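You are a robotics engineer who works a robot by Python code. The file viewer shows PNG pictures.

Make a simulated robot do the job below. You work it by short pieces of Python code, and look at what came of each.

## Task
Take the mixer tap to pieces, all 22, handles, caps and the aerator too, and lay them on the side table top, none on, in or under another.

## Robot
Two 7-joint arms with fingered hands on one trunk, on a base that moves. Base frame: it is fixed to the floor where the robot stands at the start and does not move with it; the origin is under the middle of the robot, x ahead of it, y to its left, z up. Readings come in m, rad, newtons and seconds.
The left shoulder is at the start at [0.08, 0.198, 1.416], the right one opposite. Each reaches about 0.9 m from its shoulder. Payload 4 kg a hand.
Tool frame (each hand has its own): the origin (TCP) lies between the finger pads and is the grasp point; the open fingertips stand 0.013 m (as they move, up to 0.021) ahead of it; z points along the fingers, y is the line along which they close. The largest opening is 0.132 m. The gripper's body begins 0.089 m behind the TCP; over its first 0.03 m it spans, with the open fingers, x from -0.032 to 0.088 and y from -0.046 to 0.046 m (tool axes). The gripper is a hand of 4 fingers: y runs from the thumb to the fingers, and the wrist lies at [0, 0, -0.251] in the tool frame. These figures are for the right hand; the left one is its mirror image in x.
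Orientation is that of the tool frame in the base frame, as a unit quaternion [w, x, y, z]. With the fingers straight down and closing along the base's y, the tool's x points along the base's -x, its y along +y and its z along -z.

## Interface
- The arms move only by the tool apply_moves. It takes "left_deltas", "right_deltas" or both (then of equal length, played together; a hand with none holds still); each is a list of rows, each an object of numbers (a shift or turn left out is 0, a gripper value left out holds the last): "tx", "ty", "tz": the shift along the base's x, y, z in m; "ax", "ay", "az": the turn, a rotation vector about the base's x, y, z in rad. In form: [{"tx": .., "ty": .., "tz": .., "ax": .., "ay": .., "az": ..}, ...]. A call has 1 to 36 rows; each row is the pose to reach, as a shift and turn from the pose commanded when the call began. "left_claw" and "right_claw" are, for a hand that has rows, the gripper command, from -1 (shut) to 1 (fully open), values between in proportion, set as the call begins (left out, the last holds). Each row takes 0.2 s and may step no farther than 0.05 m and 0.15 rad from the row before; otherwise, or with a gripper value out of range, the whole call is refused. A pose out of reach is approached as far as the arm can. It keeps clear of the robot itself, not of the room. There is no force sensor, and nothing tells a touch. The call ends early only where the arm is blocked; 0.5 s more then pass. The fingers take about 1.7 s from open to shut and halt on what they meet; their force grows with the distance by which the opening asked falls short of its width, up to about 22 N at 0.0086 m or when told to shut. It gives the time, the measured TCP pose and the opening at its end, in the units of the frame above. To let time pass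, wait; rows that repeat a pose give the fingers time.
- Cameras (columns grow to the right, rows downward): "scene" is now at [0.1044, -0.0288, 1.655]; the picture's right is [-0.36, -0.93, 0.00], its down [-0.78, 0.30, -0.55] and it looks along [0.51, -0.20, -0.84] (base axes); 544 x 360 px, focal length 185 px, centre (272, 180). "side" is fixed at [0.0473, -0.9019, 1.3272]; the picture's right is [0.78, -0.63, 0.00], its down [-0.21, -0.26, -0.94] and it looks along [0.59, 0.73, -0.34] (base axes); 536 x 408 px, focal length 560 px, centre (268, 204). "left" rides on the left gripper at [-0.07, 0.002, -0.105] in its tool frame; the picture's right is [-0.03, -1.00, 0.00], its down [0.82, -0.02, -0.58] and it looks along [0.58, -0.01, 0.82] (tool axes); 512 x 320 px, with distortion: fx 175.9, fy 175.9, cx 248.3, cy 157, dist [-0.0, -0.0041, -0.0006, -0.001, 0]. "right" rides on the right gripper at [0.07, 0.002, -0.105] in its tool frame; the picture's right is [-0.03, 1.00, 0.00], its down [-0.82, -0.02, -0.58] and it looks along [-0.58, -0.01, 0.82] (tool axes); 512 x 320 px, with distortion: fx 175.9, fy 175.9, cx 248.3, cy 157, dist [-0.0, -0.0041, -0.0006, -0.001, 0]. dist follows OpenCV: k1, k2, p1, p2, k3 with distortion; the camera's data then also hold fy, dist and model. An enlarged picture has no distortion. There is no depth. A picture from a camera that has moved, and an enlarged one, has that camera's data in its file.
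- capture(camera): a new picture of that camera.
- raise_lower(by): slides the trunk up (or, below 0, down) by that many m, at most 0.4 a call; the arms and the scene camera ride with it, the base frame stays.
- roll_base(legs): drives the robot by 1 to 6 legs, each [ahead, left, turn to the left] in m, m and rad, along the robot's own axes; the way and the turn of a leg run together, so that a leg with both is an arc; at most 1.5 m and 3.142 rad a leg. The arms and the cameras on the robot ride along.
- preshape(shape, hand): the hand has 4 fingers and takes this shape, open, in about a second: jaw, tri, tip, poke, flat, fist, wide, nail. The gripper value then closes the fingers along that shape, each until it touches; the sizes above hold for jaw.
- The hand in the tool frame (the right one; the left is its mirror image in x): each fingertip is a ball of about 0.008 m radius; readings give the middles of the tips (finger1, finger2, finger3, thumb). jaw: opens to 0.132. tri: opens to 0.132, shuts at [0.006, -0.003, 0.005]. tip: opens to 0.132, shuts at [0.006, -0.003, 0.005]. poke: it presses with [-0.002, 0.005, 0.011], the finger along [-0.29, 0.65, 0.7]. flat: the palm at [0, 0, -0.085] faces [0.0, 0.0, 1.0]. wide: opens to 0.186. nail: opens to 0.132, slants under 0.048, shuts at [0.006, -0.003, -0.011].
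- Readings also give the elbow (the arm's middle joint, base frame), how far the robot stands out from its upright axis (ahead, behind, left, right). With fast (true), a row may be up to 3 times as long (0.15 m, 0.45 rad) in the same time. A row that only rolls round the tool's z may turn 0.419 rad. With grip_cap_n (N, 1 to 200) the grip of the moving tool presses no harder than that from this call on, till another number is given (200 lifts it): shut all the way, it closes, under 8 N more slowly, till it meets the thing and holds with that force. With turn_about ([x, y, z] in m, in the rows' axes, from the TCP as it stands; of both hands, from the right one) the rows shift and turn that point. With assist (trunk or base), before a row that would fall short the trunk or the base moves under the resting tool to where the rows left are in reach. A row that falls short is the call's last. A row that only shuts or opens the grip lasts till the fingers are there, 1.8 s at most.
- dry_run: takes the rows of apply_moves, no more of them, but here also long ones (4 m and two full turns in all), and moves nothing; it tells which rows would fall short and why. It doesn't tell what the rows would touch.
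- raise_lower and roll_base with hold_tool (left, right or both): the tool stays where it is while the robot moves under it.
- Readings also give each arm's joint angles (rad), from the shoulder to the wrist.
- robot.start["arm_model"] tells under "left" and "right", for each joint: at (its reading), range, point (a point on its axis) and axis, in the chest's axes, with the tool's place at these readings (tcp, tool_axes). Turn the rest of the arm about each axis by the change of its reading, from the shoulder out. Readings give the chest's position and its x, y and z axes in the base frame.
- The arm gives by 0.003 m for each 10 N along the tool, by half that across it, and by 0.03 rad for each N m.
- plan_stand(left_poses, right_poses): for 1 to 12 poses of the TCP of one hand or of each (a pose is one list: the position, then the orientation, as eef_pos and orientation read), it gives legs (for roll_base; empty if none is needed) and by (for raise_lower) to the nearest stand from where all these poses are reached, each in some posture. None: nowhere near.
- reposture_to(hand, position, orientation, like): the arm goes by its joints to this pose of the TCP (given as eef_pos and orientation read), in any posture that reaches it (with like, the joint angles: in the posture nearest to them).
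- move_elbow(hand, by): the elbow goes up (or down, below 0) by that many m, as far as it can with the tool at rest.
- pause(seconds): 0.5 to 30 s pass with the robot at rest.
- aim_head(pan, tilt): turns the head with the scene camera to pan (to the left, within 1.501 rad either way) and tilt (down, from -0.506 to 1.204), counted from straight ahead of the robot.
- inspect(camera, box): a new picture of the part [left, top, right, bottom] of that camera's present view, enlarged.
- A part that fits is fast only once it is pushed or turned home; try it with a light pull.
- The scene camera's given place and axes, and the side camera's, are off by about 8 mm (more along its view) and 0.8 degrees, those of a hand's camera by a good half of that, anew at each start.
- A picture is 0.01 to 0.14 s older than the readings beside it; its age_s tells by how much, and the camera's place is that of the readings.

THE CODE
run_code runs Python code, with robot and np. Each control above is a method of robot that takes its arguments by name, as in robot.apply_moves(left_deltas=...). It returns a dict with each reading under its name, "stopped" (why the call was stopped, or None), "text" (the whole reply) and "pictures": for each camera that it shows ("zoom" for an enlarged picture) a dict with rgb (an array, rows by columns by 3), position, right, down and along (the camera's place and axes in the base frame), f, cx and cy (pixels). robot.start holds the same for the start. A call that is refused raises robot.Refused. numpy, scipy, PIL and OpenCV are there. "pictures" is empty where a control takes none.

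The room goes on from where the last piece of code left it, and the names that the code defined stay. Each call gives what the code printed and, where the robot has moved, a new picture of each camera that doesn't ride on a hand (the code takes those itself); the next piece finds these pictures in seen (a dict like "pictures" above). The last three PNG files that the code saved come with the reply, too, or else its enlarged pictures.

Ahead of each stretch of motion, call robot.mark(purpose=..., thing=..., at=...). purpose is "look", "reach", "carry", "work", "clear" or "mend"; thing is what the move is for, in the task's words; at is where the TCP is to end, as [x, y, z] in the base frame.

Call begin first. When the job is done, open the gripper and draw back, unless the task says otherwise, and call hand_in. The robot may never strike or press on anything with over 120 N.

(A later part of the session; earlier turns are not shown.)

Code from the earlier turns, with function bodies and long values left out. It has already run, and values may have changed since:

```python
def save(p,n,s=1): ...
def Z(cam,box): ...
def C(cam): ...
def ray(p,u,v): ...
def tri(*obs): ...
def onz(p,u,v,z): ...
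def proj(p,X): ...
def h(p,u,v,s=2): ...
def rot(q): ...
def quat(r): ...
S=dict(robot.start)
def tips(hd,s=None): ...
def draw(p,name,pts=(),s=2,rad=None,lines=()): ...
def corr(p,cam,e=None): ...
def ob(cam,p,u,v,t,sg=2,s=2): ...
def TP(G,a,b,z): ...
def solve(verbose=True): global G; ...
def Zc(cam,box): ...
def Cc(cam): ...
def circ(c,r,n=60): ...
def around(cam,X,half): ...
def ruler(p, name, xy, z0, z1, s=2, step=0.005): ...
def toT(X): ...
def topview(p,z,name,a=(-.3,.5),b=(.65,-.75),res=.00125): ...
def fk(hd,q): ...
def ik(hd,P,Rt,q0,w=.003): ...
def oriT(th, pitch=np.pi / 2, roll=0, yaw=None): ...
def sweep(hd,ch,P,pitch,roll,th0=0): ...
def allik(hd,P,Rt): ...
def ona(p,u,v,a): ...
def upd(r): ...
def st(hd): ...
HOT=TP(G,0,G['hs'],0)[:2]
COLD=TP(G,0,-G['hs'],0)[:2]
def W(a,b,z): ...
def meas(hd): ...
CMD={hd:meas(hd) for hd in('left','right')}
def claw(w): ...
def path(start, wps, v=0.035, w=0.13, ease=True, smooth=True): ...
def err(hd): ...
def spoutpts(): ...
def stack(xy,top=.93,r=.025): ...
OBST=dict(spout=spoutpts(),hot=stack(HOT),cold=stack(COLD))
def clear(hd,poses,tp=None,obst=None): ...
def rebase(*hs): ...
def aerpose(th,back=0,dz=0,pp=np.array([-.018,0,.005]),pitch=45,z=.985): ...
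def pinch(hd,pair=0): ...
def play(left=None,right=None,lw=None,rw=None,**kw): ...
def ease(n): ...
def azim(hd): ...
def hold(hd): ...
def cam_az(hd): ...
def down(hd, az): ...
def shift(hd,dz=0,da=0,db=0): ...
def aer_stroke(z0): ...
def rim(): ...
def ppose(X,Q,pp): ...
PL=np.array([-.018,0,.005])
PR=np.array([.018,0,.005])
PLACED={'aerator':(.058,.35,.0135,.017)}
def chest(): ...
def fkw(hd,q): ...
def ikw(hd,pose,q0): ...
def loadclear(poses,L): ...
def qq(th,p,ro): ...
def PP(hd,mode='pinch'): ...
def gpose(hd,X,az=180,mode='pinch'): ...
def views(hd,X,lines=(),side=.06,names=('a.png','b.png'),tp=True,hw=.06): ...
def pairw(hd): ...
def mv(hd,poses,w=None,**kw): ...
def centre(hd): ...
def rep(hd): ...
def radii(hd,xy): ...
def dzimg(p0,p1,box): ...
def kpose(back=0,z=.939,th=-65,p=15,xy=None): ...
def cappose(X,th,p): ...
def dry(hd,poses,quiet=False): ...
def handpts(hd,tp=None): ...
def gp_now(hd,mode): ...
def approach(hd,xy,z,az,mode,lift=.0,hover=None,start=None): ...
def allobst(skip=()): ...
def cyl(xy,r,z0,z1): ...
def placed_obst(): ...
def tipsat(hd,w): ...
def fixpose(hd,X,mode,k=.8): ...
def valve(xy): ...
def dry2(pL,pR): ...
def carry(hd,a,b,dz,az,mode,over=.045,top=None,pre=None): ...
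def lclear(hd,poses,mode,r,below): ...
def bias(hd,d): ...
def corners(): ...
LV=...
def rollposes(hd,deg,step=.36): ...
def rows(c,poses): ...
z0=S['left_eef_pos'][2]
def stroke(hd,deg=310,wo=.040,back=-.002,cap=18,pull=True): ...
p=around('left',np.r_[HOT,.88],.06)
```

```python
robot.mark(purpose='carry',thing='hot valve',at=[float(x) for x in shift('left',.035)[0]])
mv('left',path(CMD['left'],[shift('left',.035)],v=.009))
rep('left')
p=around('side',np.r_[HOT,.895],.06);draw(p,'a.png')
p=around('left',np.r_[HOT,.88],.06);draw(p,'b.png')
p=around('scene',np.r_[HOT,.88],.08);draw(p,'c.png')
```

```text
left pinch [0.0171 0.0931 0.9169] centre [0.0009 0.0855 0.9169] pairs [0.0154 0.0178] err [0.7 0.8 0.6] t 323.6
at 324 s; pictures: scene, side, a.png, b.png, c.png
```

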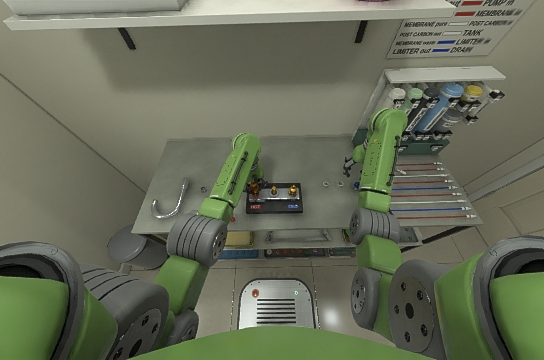

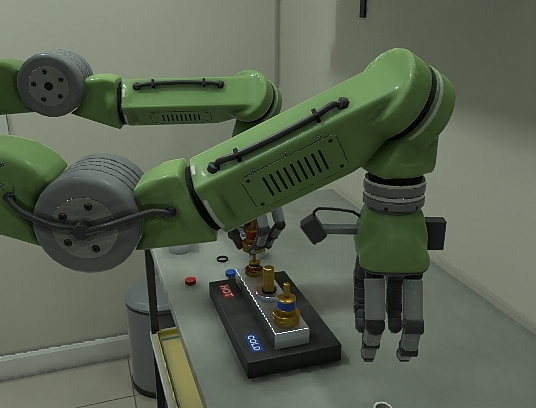

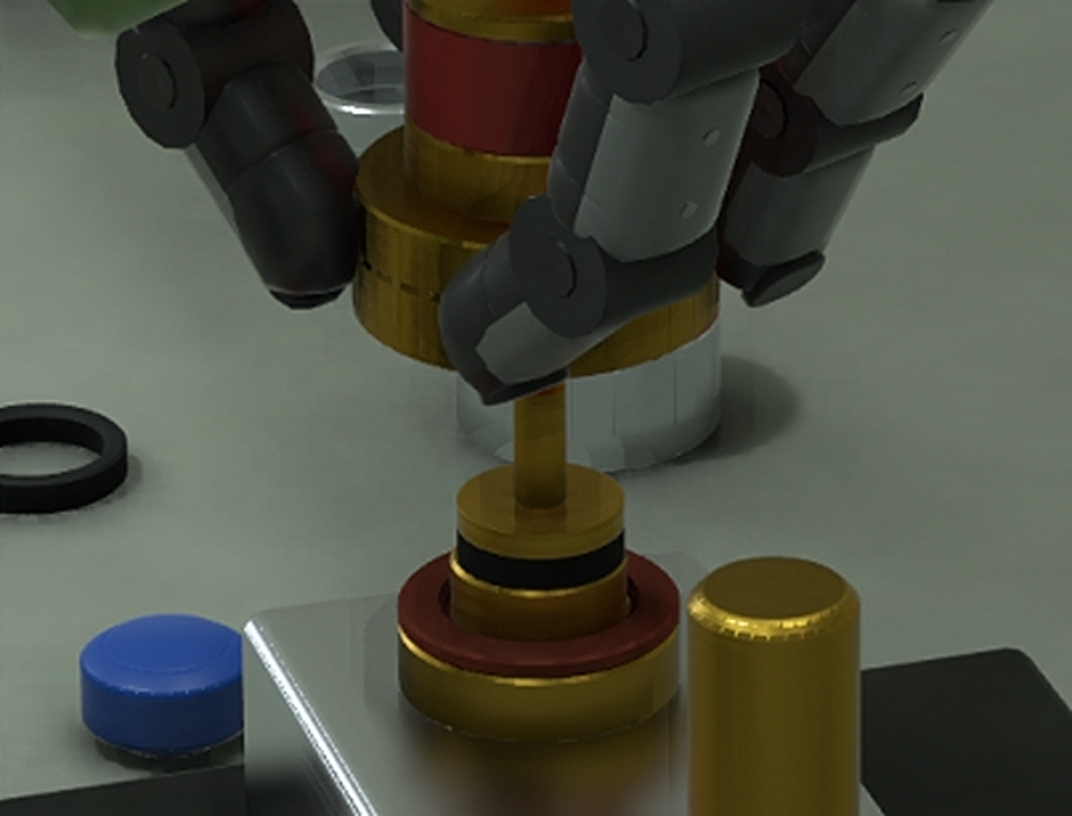

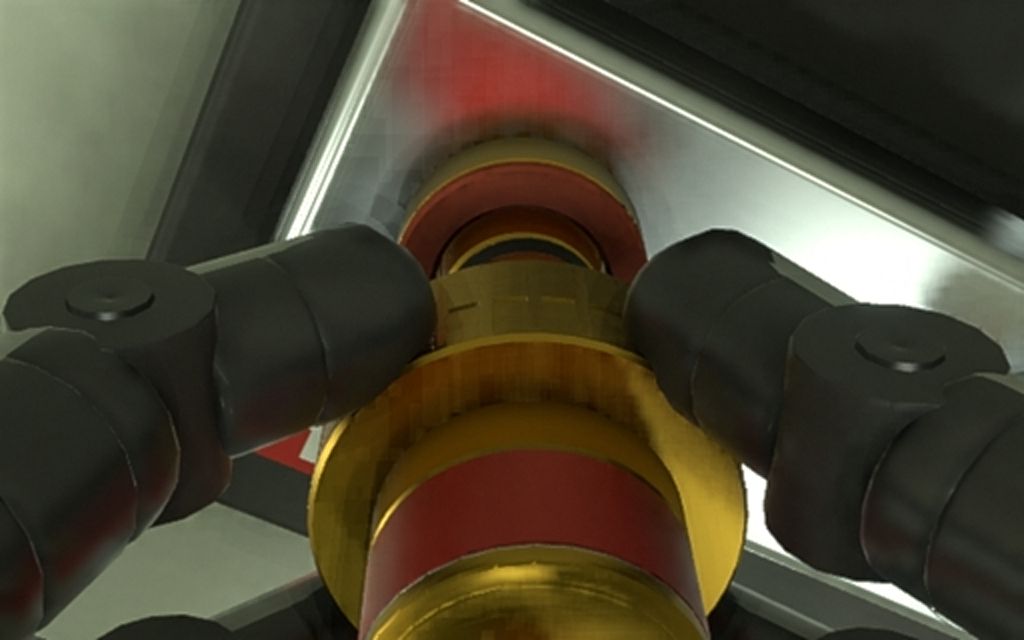

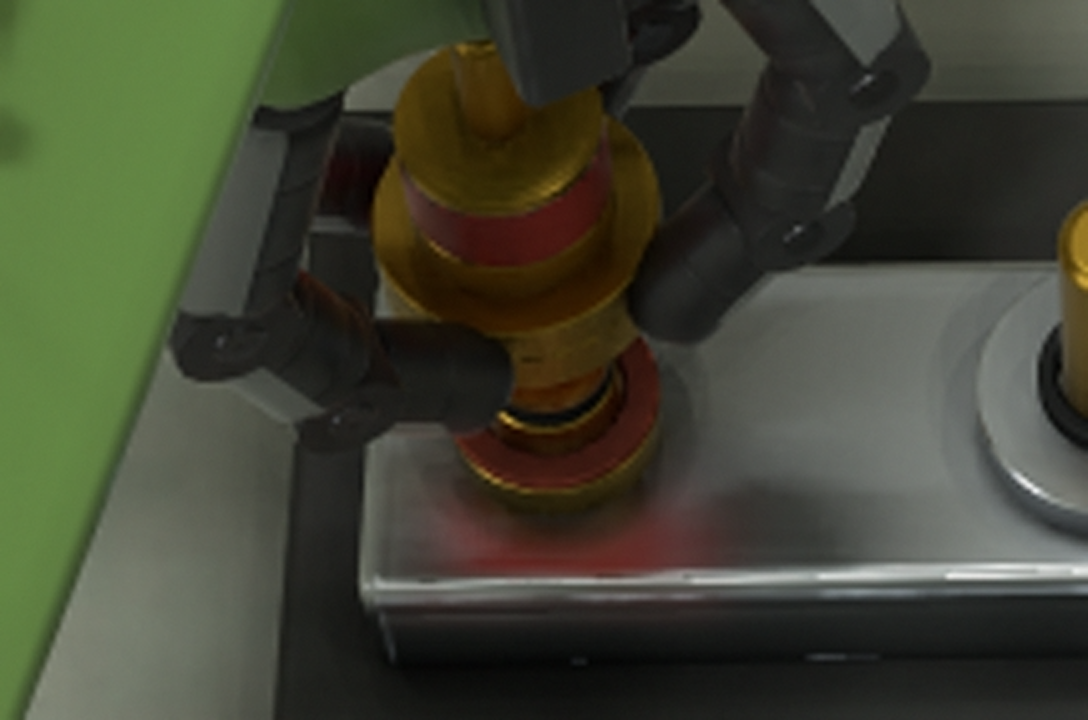

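```python
p=around('side',np.r_[HOT,.88],.03)
L=[circ(np.r_[HOT,.861],.016),circ(np.r_[HOT,.869],.016),circ(np.r_[HOT,.8715],.016),circ(np.r_[HOT,.877],.010),circ(np.r_[HOT,.881],.0095),circ(np.r_[HOT,.885],.0095)]
draw(p,'a.png',lines=L)
p=around('side',np.r_[HOT,.925],.07)
L=[circ(np.r_[HOT,.906],.0205),circ(np.r_[HOT,.922],.0205),circ(np.r_[HOT,.948],.0145)]
draw(p,'b.png',tips('left'),lines=L,rad=.008)
p=around('scene',W(.058,.35,.81),.04);draw(p,'c.png')
print(S['chest_pos'] if 'chest_pos' in S else [k for k in S])
```

```text
['stopped', 'text', 't', 'left_eef_pos', 'left_orientation', 'left_gripper_width', 'left_shape', 'left_fingertips', 'left_joint angles', 'left_elbow', 'right_eef_pos', 'right_orientation', 'right_gripper_width', 'right_shape', 'right_fingertips', 'right_joint angles', 'right_elbow', 'trunk travel left (down, up)', 'robot x, y, heading', 'stands out', 'chest position', 'chest axes', 'head pan, tilt', 'pictures', 'arm_model', 'cut short', "left joints allow a turn about the tool's z of", 'stopped in row 16 (right hand)', "right joints allow a turn about the tool's z of", 'stopped in row 4 (left hand)', 'right hand out of reach, approached as far as the arm can']
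at 324 s; pictures: a.png, b.png, c.png
```

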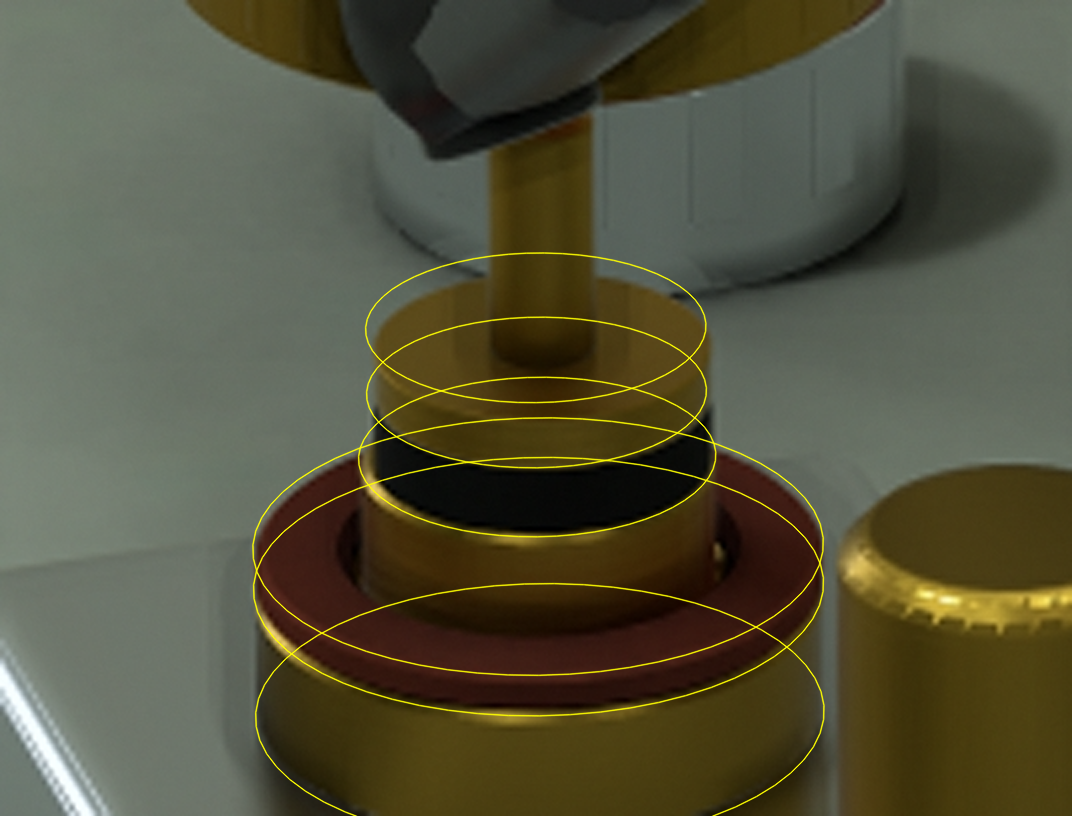

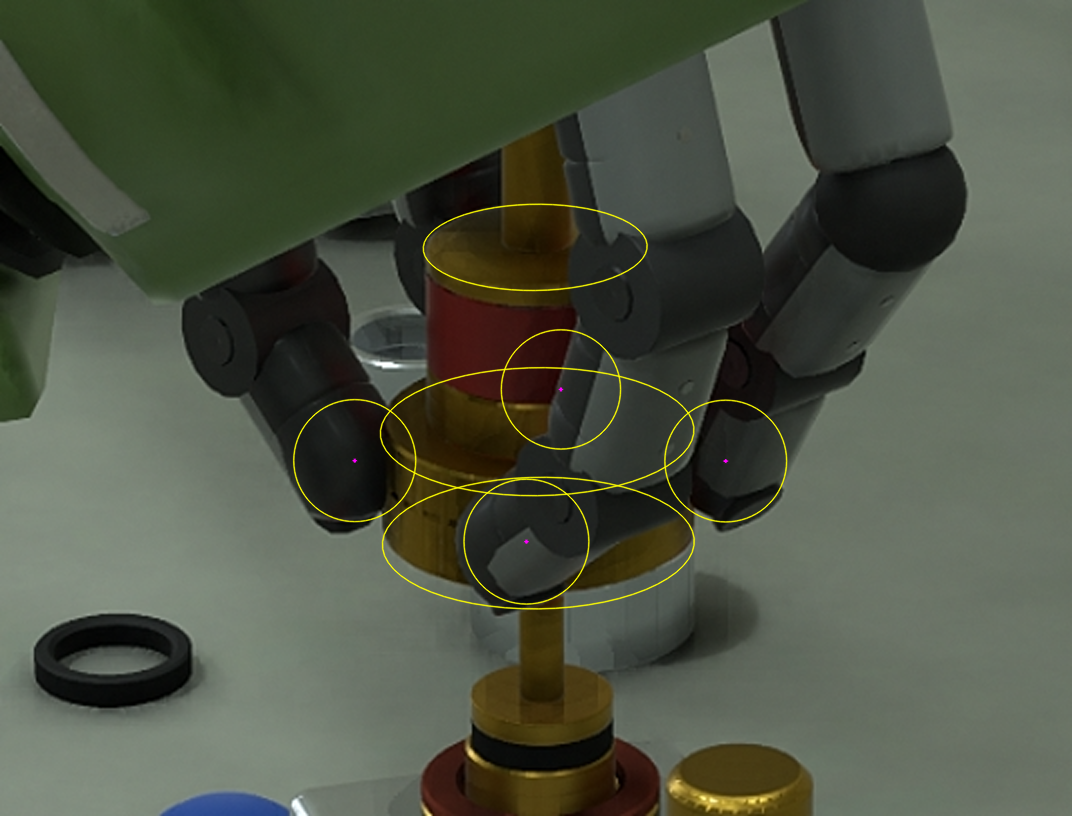

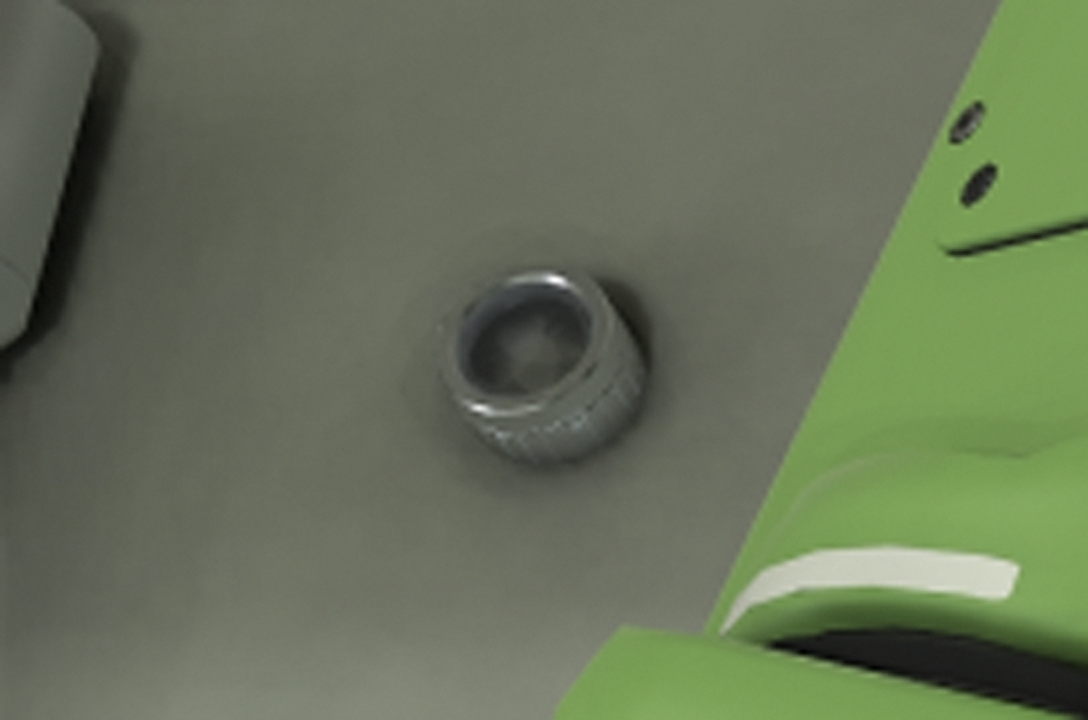

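```python
print(S['chest position'],S['trunk travel left (down, up)'])
def seatobst(xy,top=True): return np.vstack([cyl(xy,.016,.861,.871),cyl(xy,.010,.871,.884)]+([cyl(xy,.003,.884,.902)] if top else []))
OBST['hot']=seatobst(HOT)
pL=carry('left',-.02,.355,.0106,360,'jaw',pre=.932)
print(len(pL),clear('left',pL,tipsat('left',.018),allobst(['hot'])))
print(clear('left',pL[-1:],tipsat('left',.040),allobst()))
pR=approach('right',COLD,.872,62,'jaw',hover=.95)
pR=hold('right')*max(0,len(pL)-len(pR)+2)+pR
print(len(pR),clear('right',pR,tipsat('right',.044),allobst()))
print(dry2(pL,pR))
print([toT(p[0]).round(3).tolist() for p in pL])
```

```text
[0.0949, -0.0805, 1.357] [-0.767, 0.073]
12 [61 60 66 84 86 76 50 30 23 17  8  3]
[3]
21 [145 146 148 148 144 141 135 122 109  93  70  45  23  22  29  25  21  14
  13   7   3]
ok gap 0.424
True
[[-0.0, 0.097, 0.937], [-0.002, 0.132, 0.934], [-0.005, 0.167, 0.928], [-0.008, 0.202, 0.921], [-0.011, 0.236, 0.913], [-0.014, 0.271, 0.904], [-0.016, 0.304, 0.892], [-0.019, 0.335, 0.875], [-0.02, 0.353, 0.845], [-0.02, 0.355, 0.831], [-0.02, 0.355, 0.822], [-0.02, 0.355, 0.817]]
at 324 s; pictures: scene, side
```

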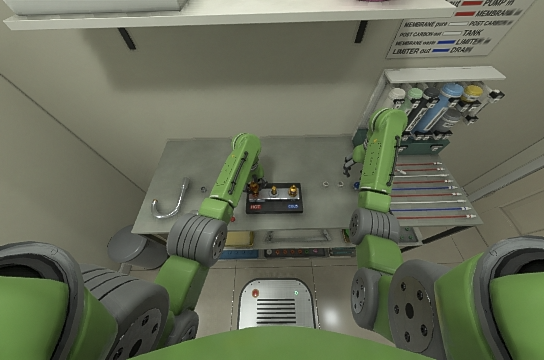

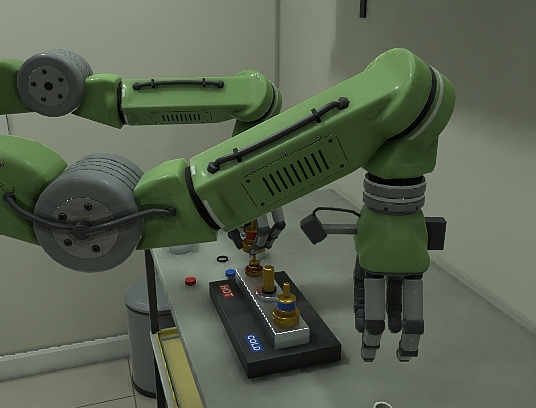

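```python
pL=[shift('left',.008)]+pL
robot.mark(purpose='carry',thing='hot headgear to the table; right hand to the cold valve',at=[float(x) for x in pL[-1][0]])
play(left=pL,right=pR,rw=.044)
rep('left');rep('right')
views('right',np.r_[COLD,.88],LV(COLD))
p=around('left',W(-.02,.355,.82),.06);draw(p,'c.png')
```

```text
left pinch [-0.0008  0.3546  0.8116] centre [-0.0186  0.3544  0.8116] pairs [0.0154 0.0172] err [ 1.2 -0.4 -1. ] t 329.1
right pinch [ 0.0086 -0.0694  0.8712] centre [ 0.0001 -0.0855  0.8715] pairs [0.0436 0.0438] err [ 0.1 -0.7 -0.3] t 329.1
at 329 s; pictures: scene, side, a.png, b.png, c.png
```

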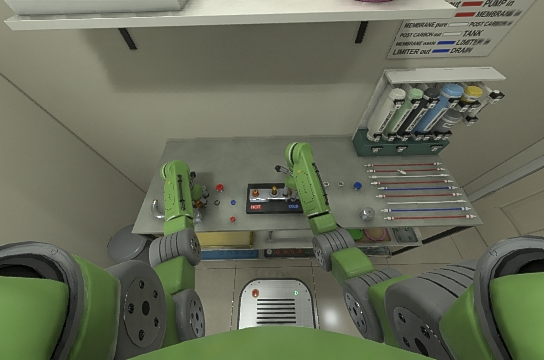

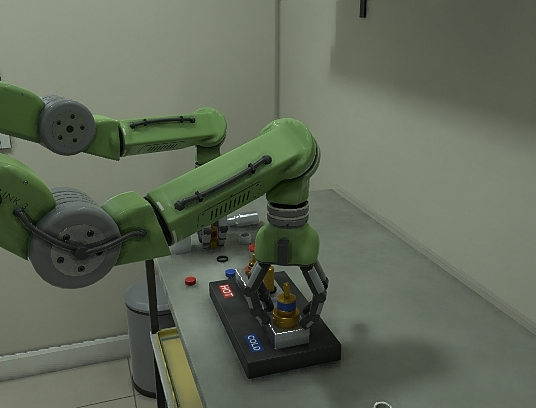

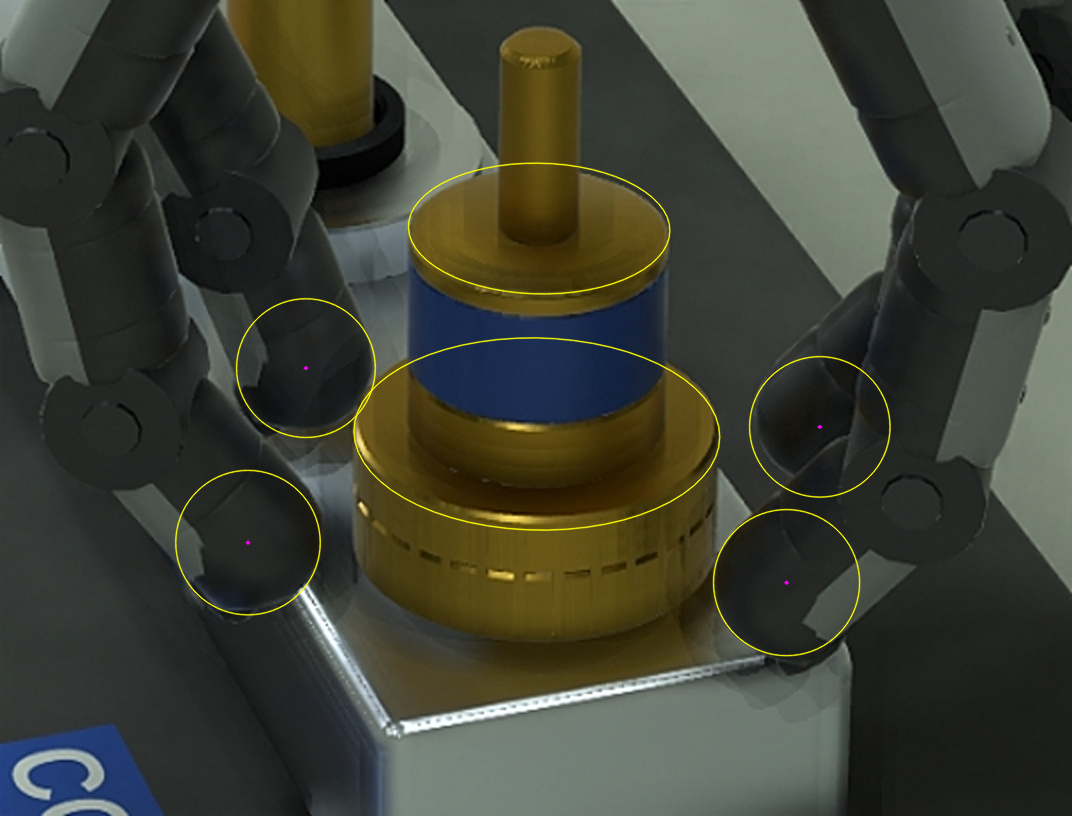

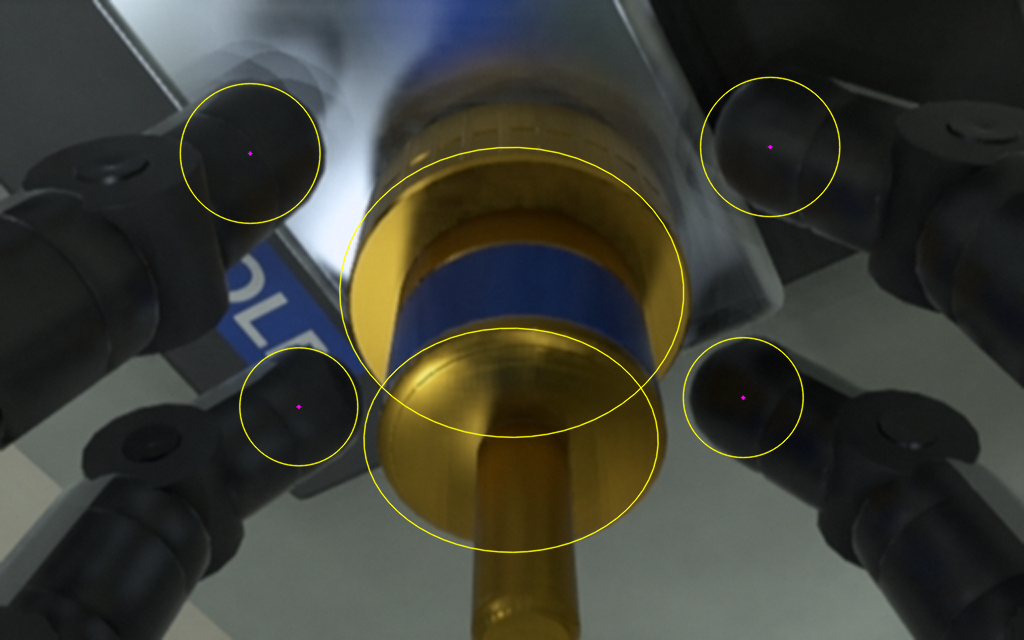

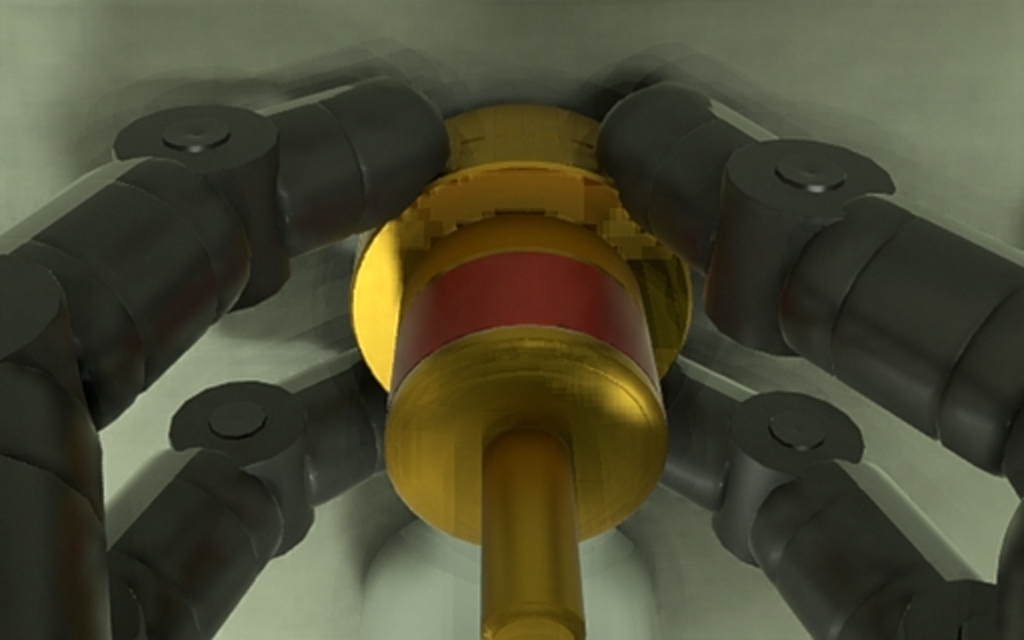

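```python
PLACED['hot headgear']=(-.019,.3545,.0205,.0655)
robot.mark(purpose='work',thing='cold valve (left hand lets go of the hot headgear)',at=[float(x) for x in CMD['right'][0]])
bias('right',[0,0,.0003])
play(left=hold('left')*6,right=hold('right')*6,lw=.040,rw=0,grip_cap_n=18)
rep('right');print([l for l in S['text'].split('\n') if 'allow' in l])
DEG=310
pR=rollposes('right',DEG)
pL=path(CMD['left'],[shift('left',.06),gpose('left',W(-.01,.34,.915),350,'jaw'),gpose('left',W(.0,.31,.935),340,'jaw')],v=.02)
print(clear('left',pL,tipsat('left',.040),allobst()))
ok=dry2(pL,pR)
if not ok:
    DEG=300;pR=rollposes('right',DEG);ok=dry2(pL,pR)
if ok: play(left=pL,right=pR)
rep('right')
p=around('side',np.r_[COLD,.885],.06);draw(p,'a.png')
p=around('right',np.r_[COLD,.88],.06);draw(p,'b.png')
p=around('left',W(.058,.35,.81),.04);draw(p,'c.png')
```

```text
right pinch [ 0.0103 -0.0693  0.8707] centre [ 0.0012 -0.0854  0.8708] pairs [0.0163 0.0197] err [ 0.8 -0.9 -1.2] t 331.9
["left joints allow a turn about the tool's z of: [4.887, -1.222]", "right joints allow a turn about the tool's z of: [0.0, -6.283]"]
[ 4  4  4 10 22 36 50 58 61]
ok gap 0.395
right pinch [ 0.0188 -0.082   0.8719] centre [-0.     -0.0848  0.8725] pairs [0.0159 0.0178] err [-0.1 -0.3  0.3] t 335.9
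at 336 s; pictures: scene, side, a.png, b.png, c.png
```

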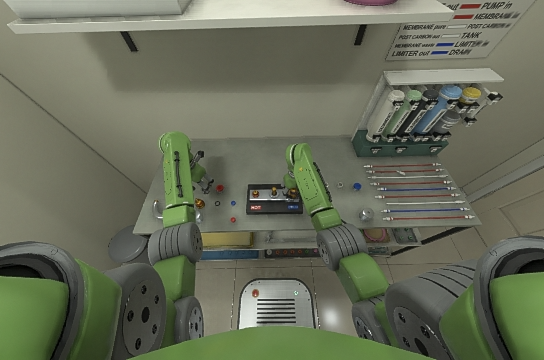

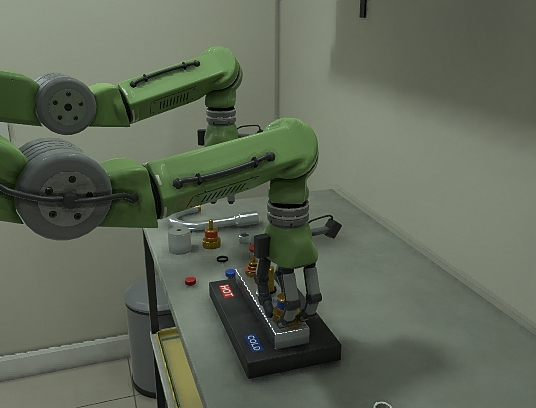

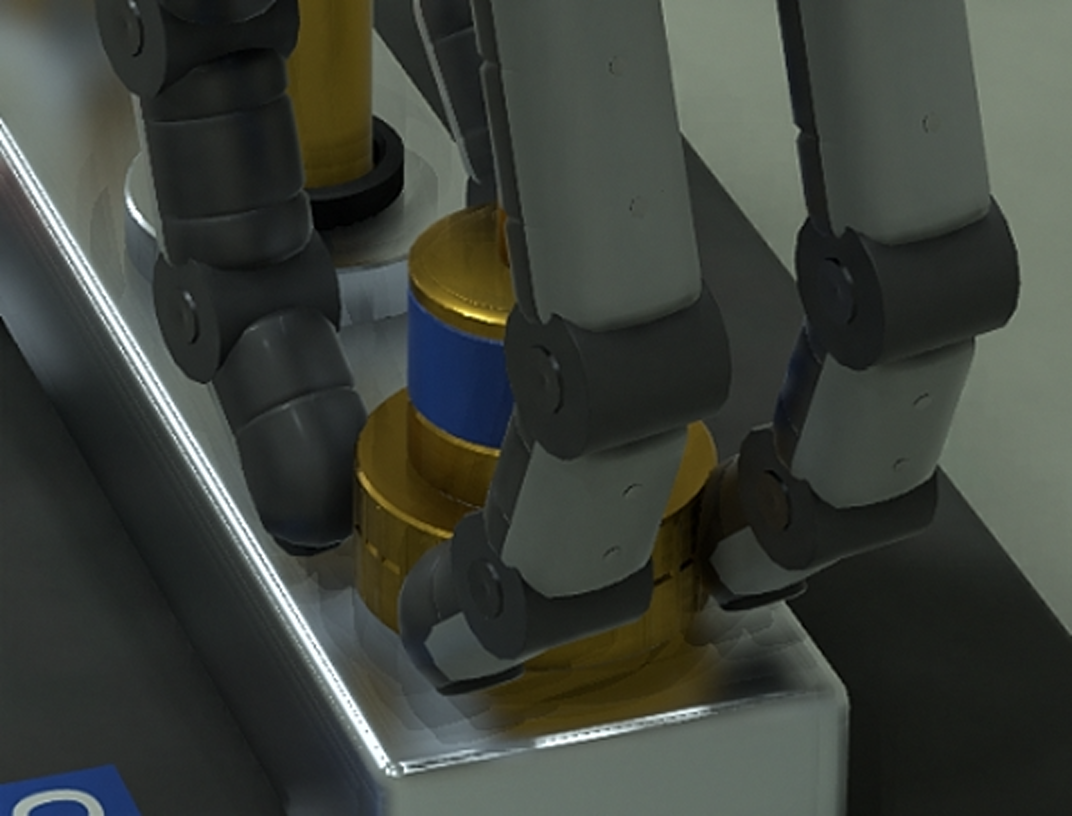

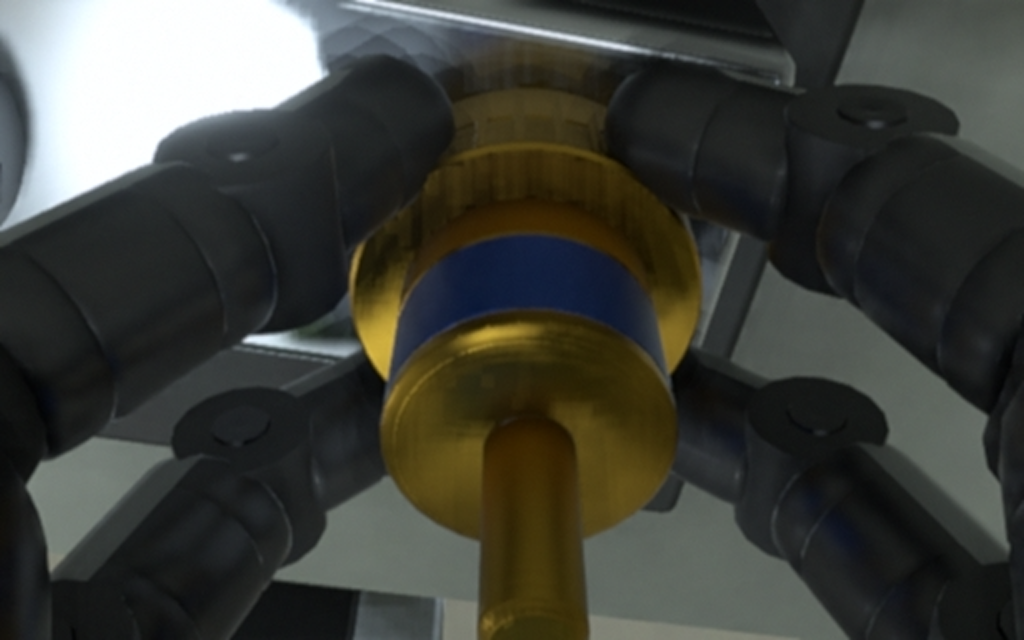

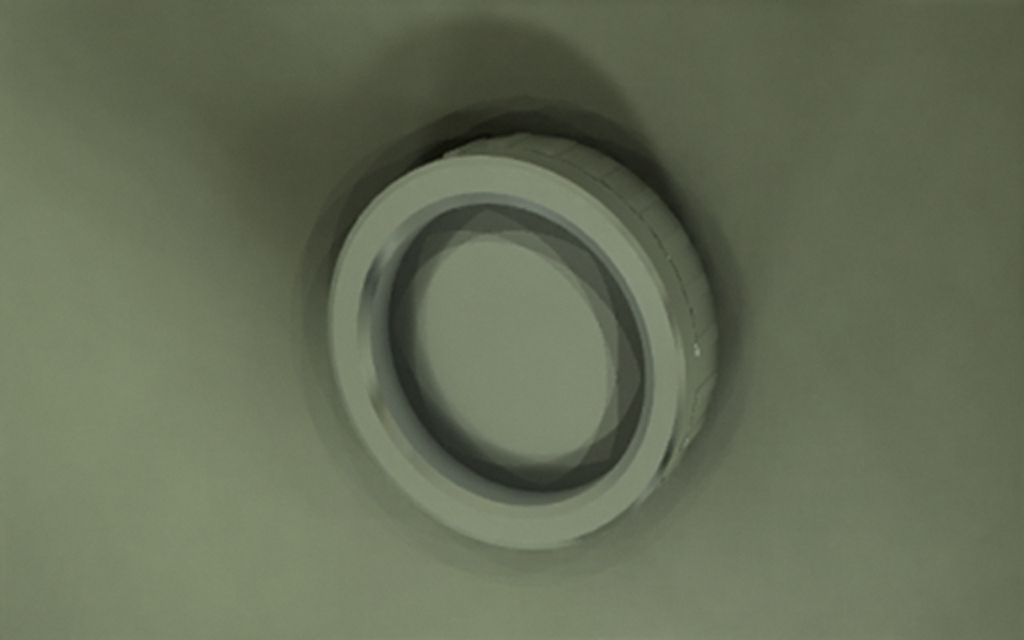

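```python
stroke('right',deg=DEG,back=.0014,pull=False)
p=around('side',np.r_[COLD,.885],.06);draw(p,'c.png')
stroke('right',deg=DEG,back=.0016,pull=False)
stroke('right',deg=DEG,back=.0016,pull=True)
p=around('side',np.r_[COLD,.885],.06);draw(p,'a.png')
p=around('right',np.r_[COLD,.88],.06);draw(p,'b.png')
```

```text
right pinch [ 0.0188 -0.0815  0.8768] centre [ 0.0008 -0.0849  0.8769] pairs [0.0155 0.0169] err [ 0.6 -0.3  2.1] t 346.6
rise 0.0
right pinch [ 0.0177 -0.0811  0.8764] centre [-0.0001 -0.0851  0.8766] pairs [0.0156 0.0166] err [-0.4 -0.9  0.4] t 357.3
rise 0.0
right pinch [ 0.0183 -0.0828  0.8826] centre [-0.     -0.0858  0.8819] pairs [0.0134 0.0179] err [-0.6 -1.2  0.2] t 368.0
rise 0.0041
at 368 s; pictures: scene, side, c.png, a.png, b.png
```

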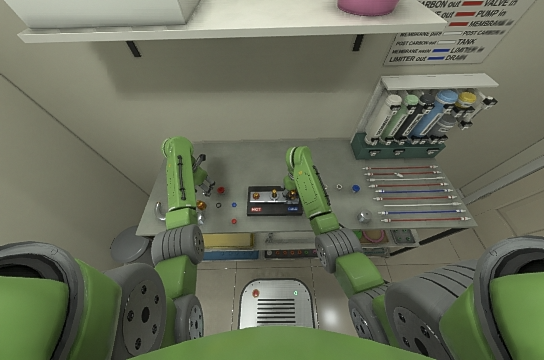

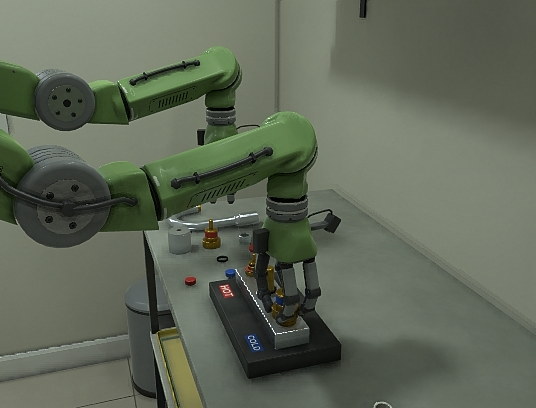

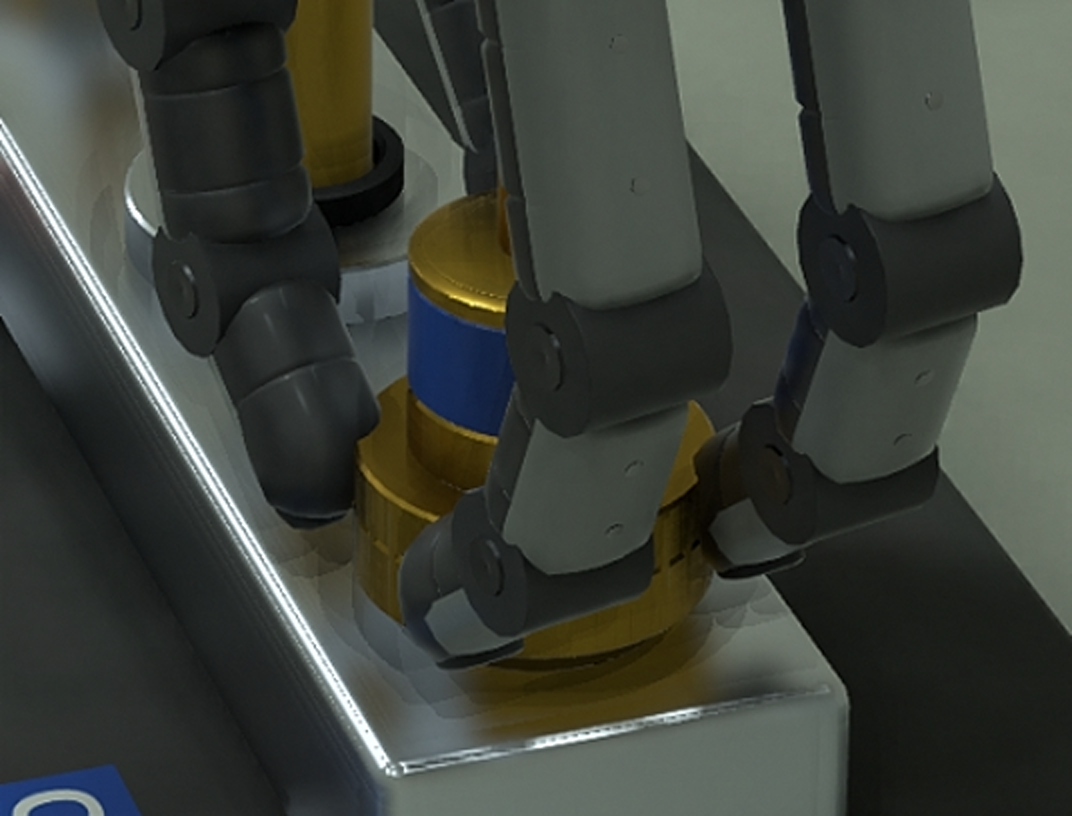

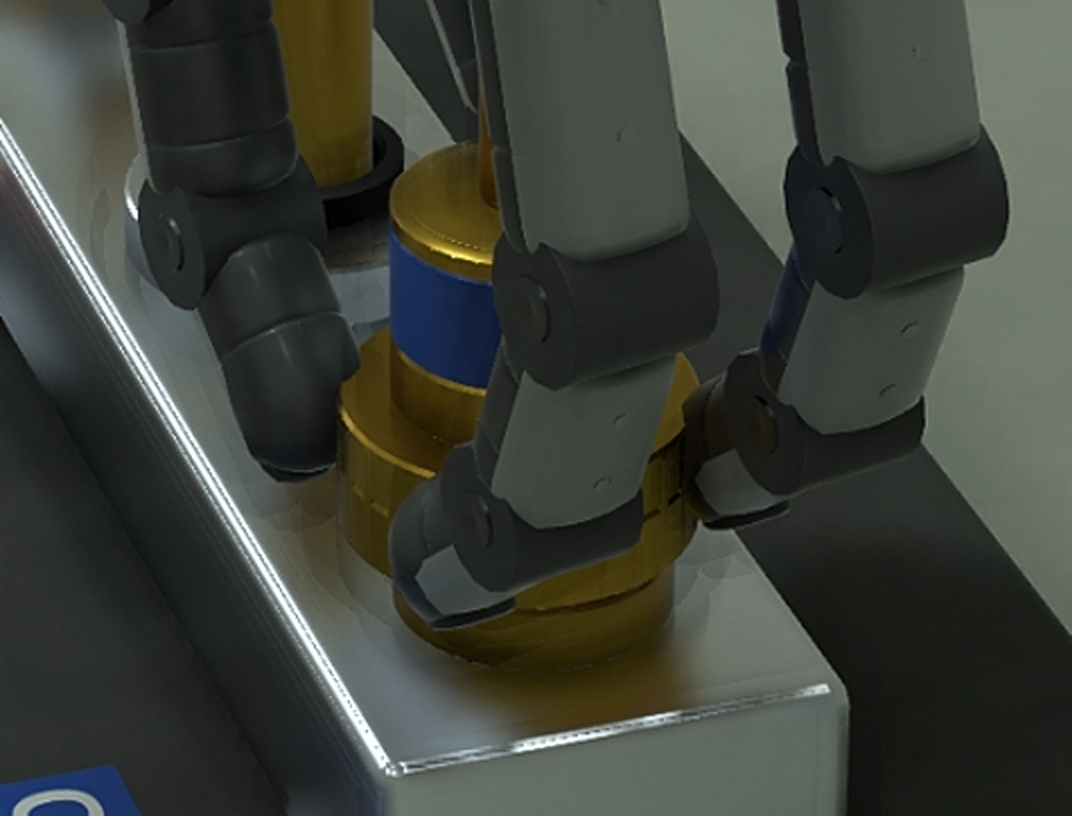

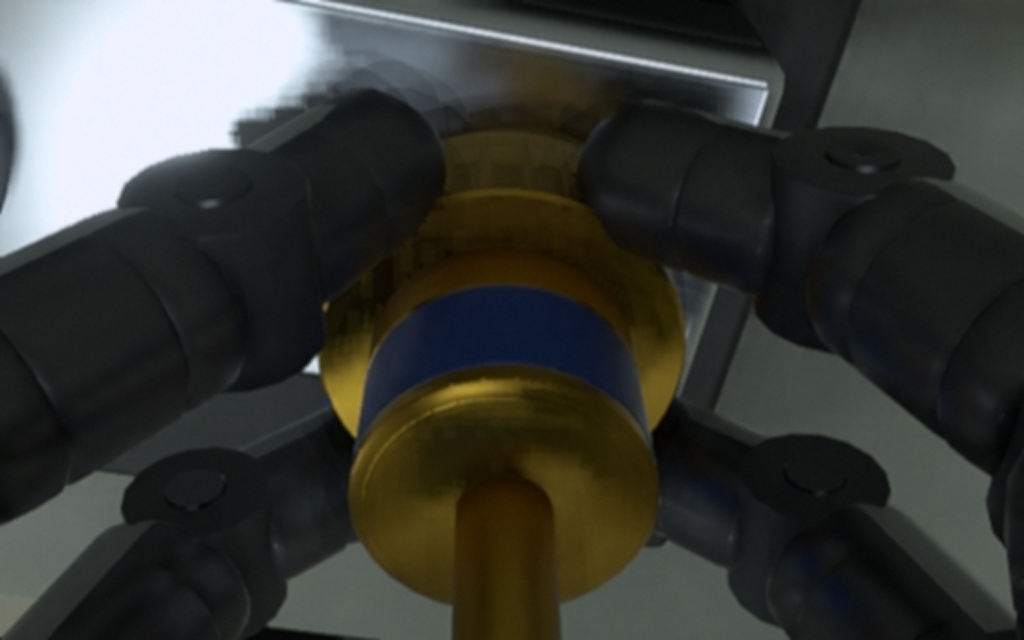

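```python
robot.mark(purpose='carry',thing='cold headgear',at=[float(x) for x in shift('right',.04)[0]])
bias('right',W(.0012,.0005,0)-W(0,0,0))
mv('right',path(CMD['right'],[shift('right',.042)],v=.009))
rep('right')
p=around('side',np.r_[COLD,.91],.07)
L=[circ(np.r_[COLD,.912],.0205),circ(np.r_[COLD,.871],.016),circ(np.r_[COLD,.884],.0095)]
draw(p,'a.png',lines=L)
p=around('side',np.r_[HOT,.885],.035);ruler(p,'b.png',HOT,.86,.905)
p=around('scene',np.r_[HOT,.88],.05);draw(p,'c.png')
```

```text
right pinch [ 0.0194 -0.0812  0.9251] centre [ 0.0009 -0.0841  0.9243] pairs [0.0131 0.0179] err [-1.  -0.   0.5] t 369.5
at 370 s; pictures: scene, side, a.png, b.png, c.png
```

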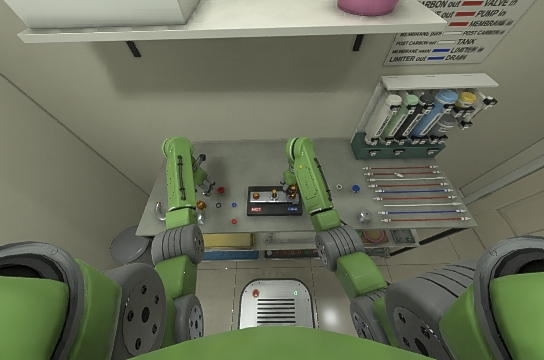

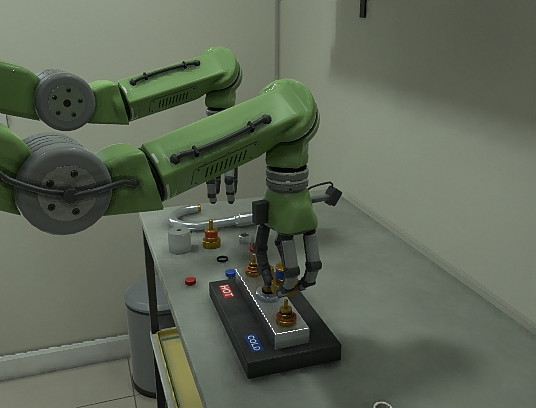

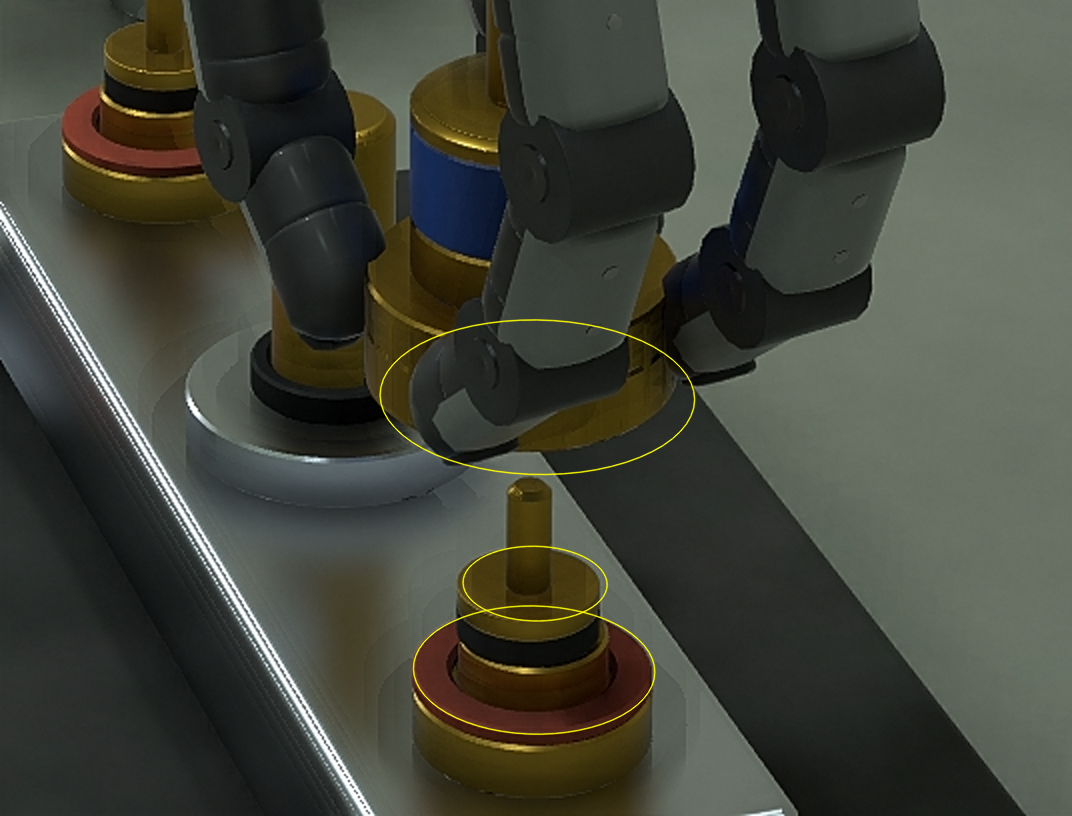

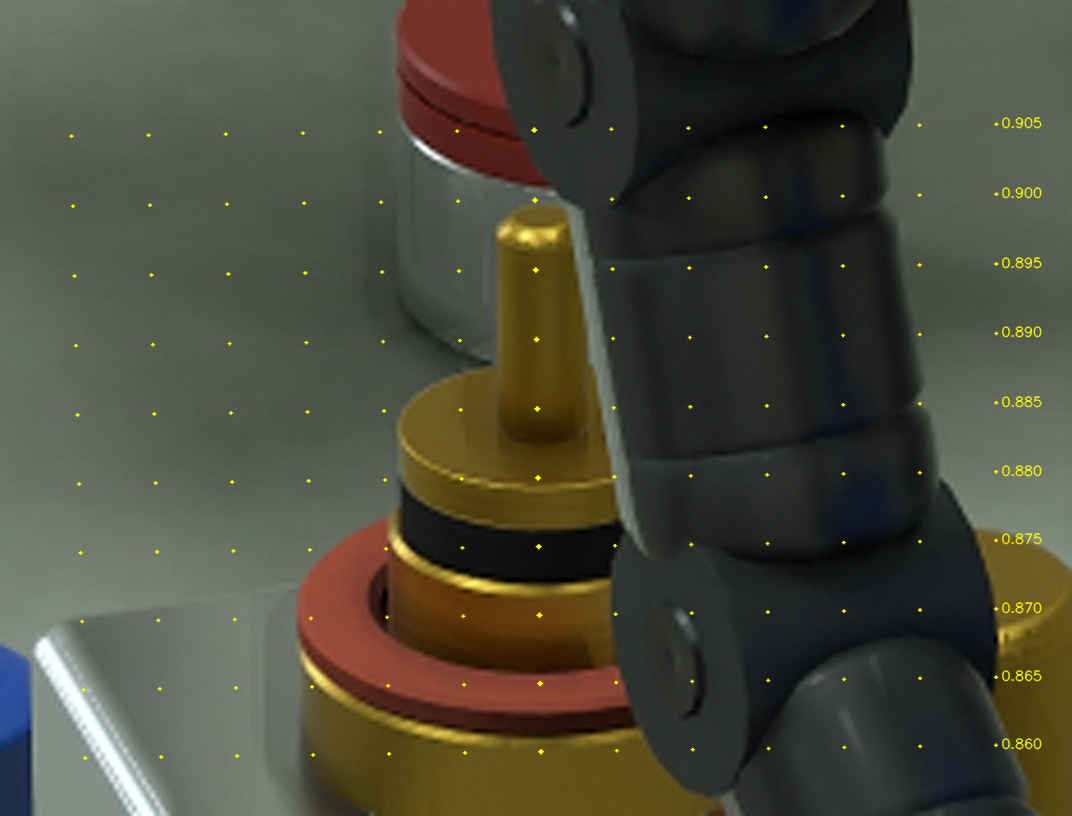

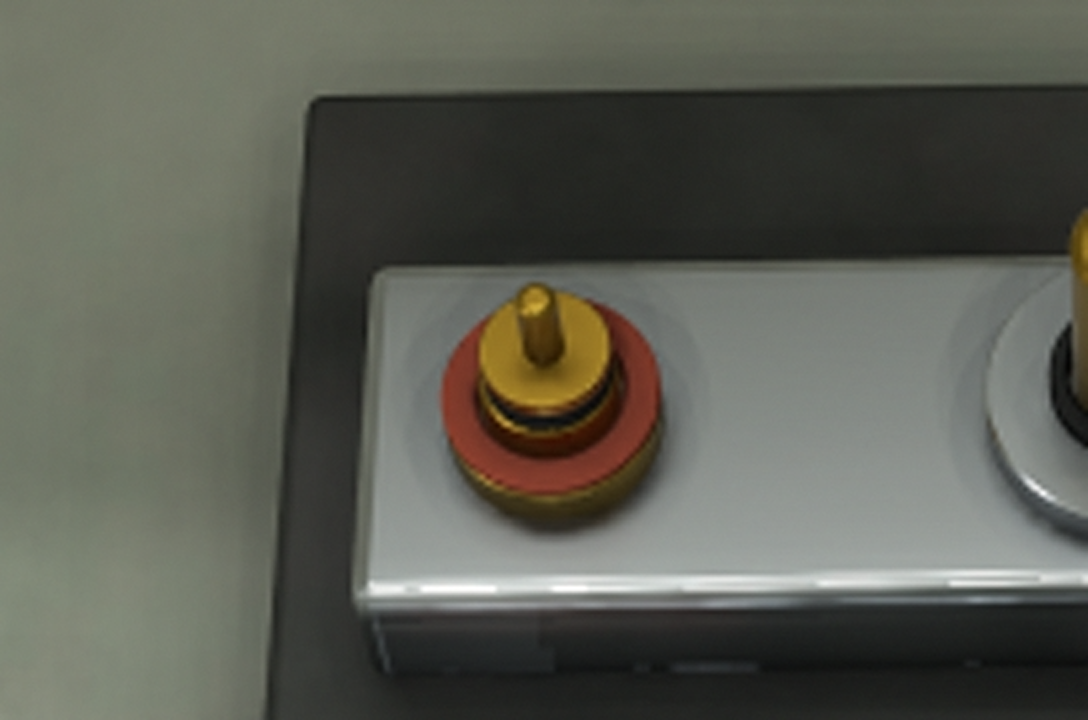

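```python
OBST['cold']=seatobst(COLD)
for a,b,az in[(-.008,-.41,320),(-.008,-.41,270),(-.09,-.325,270),(-.09,-.325,290)]:
    pR=carry('right',a,b,.0105,az,'jaw')
    print(a,b,az,len(pR),clear('right',pR,tipsat('right',.018),allobst(['cold'])),clear('right',pR[-1:],tipsat('right',.040),allobst()));dry('right',pR)
pL=approach('left',HOT,.8945,330,'pinch',hover=.93)
print(len(pL),clear('left',pL,tipsat('left',.018),allobst()));dry('left',pL)
print(PL,PR)
```

```text
-0.008 -0.41 320 13 [54 54 68 90 94 88 82 58 35 21 17  7  2] [2]
right every row is in reach
-0.008 -0.41 270 18 [54 53 52 53 59 68 81 97 91 91 84 69 50 38 27 17  7  2] [2]
right every row is in reach
-0.09 -0.325 270 18 [54 53 52 51 52 55 61 70 81 92 87 79 69 52 31 16  7  2] [2]
right every row is in reach
-0.09 -0.325 290 15 [54 53 51 52 57 67 80 92 84 72 50 31 16  7  2] [2]
right every row is in reach
10 [ 66  84 102  69  37  17  19  12   6   6]
left every row is in reach
[-0.018  0.     0.005] [0.018 0.    0.005]
at 370 s; pictures: scene, side
```

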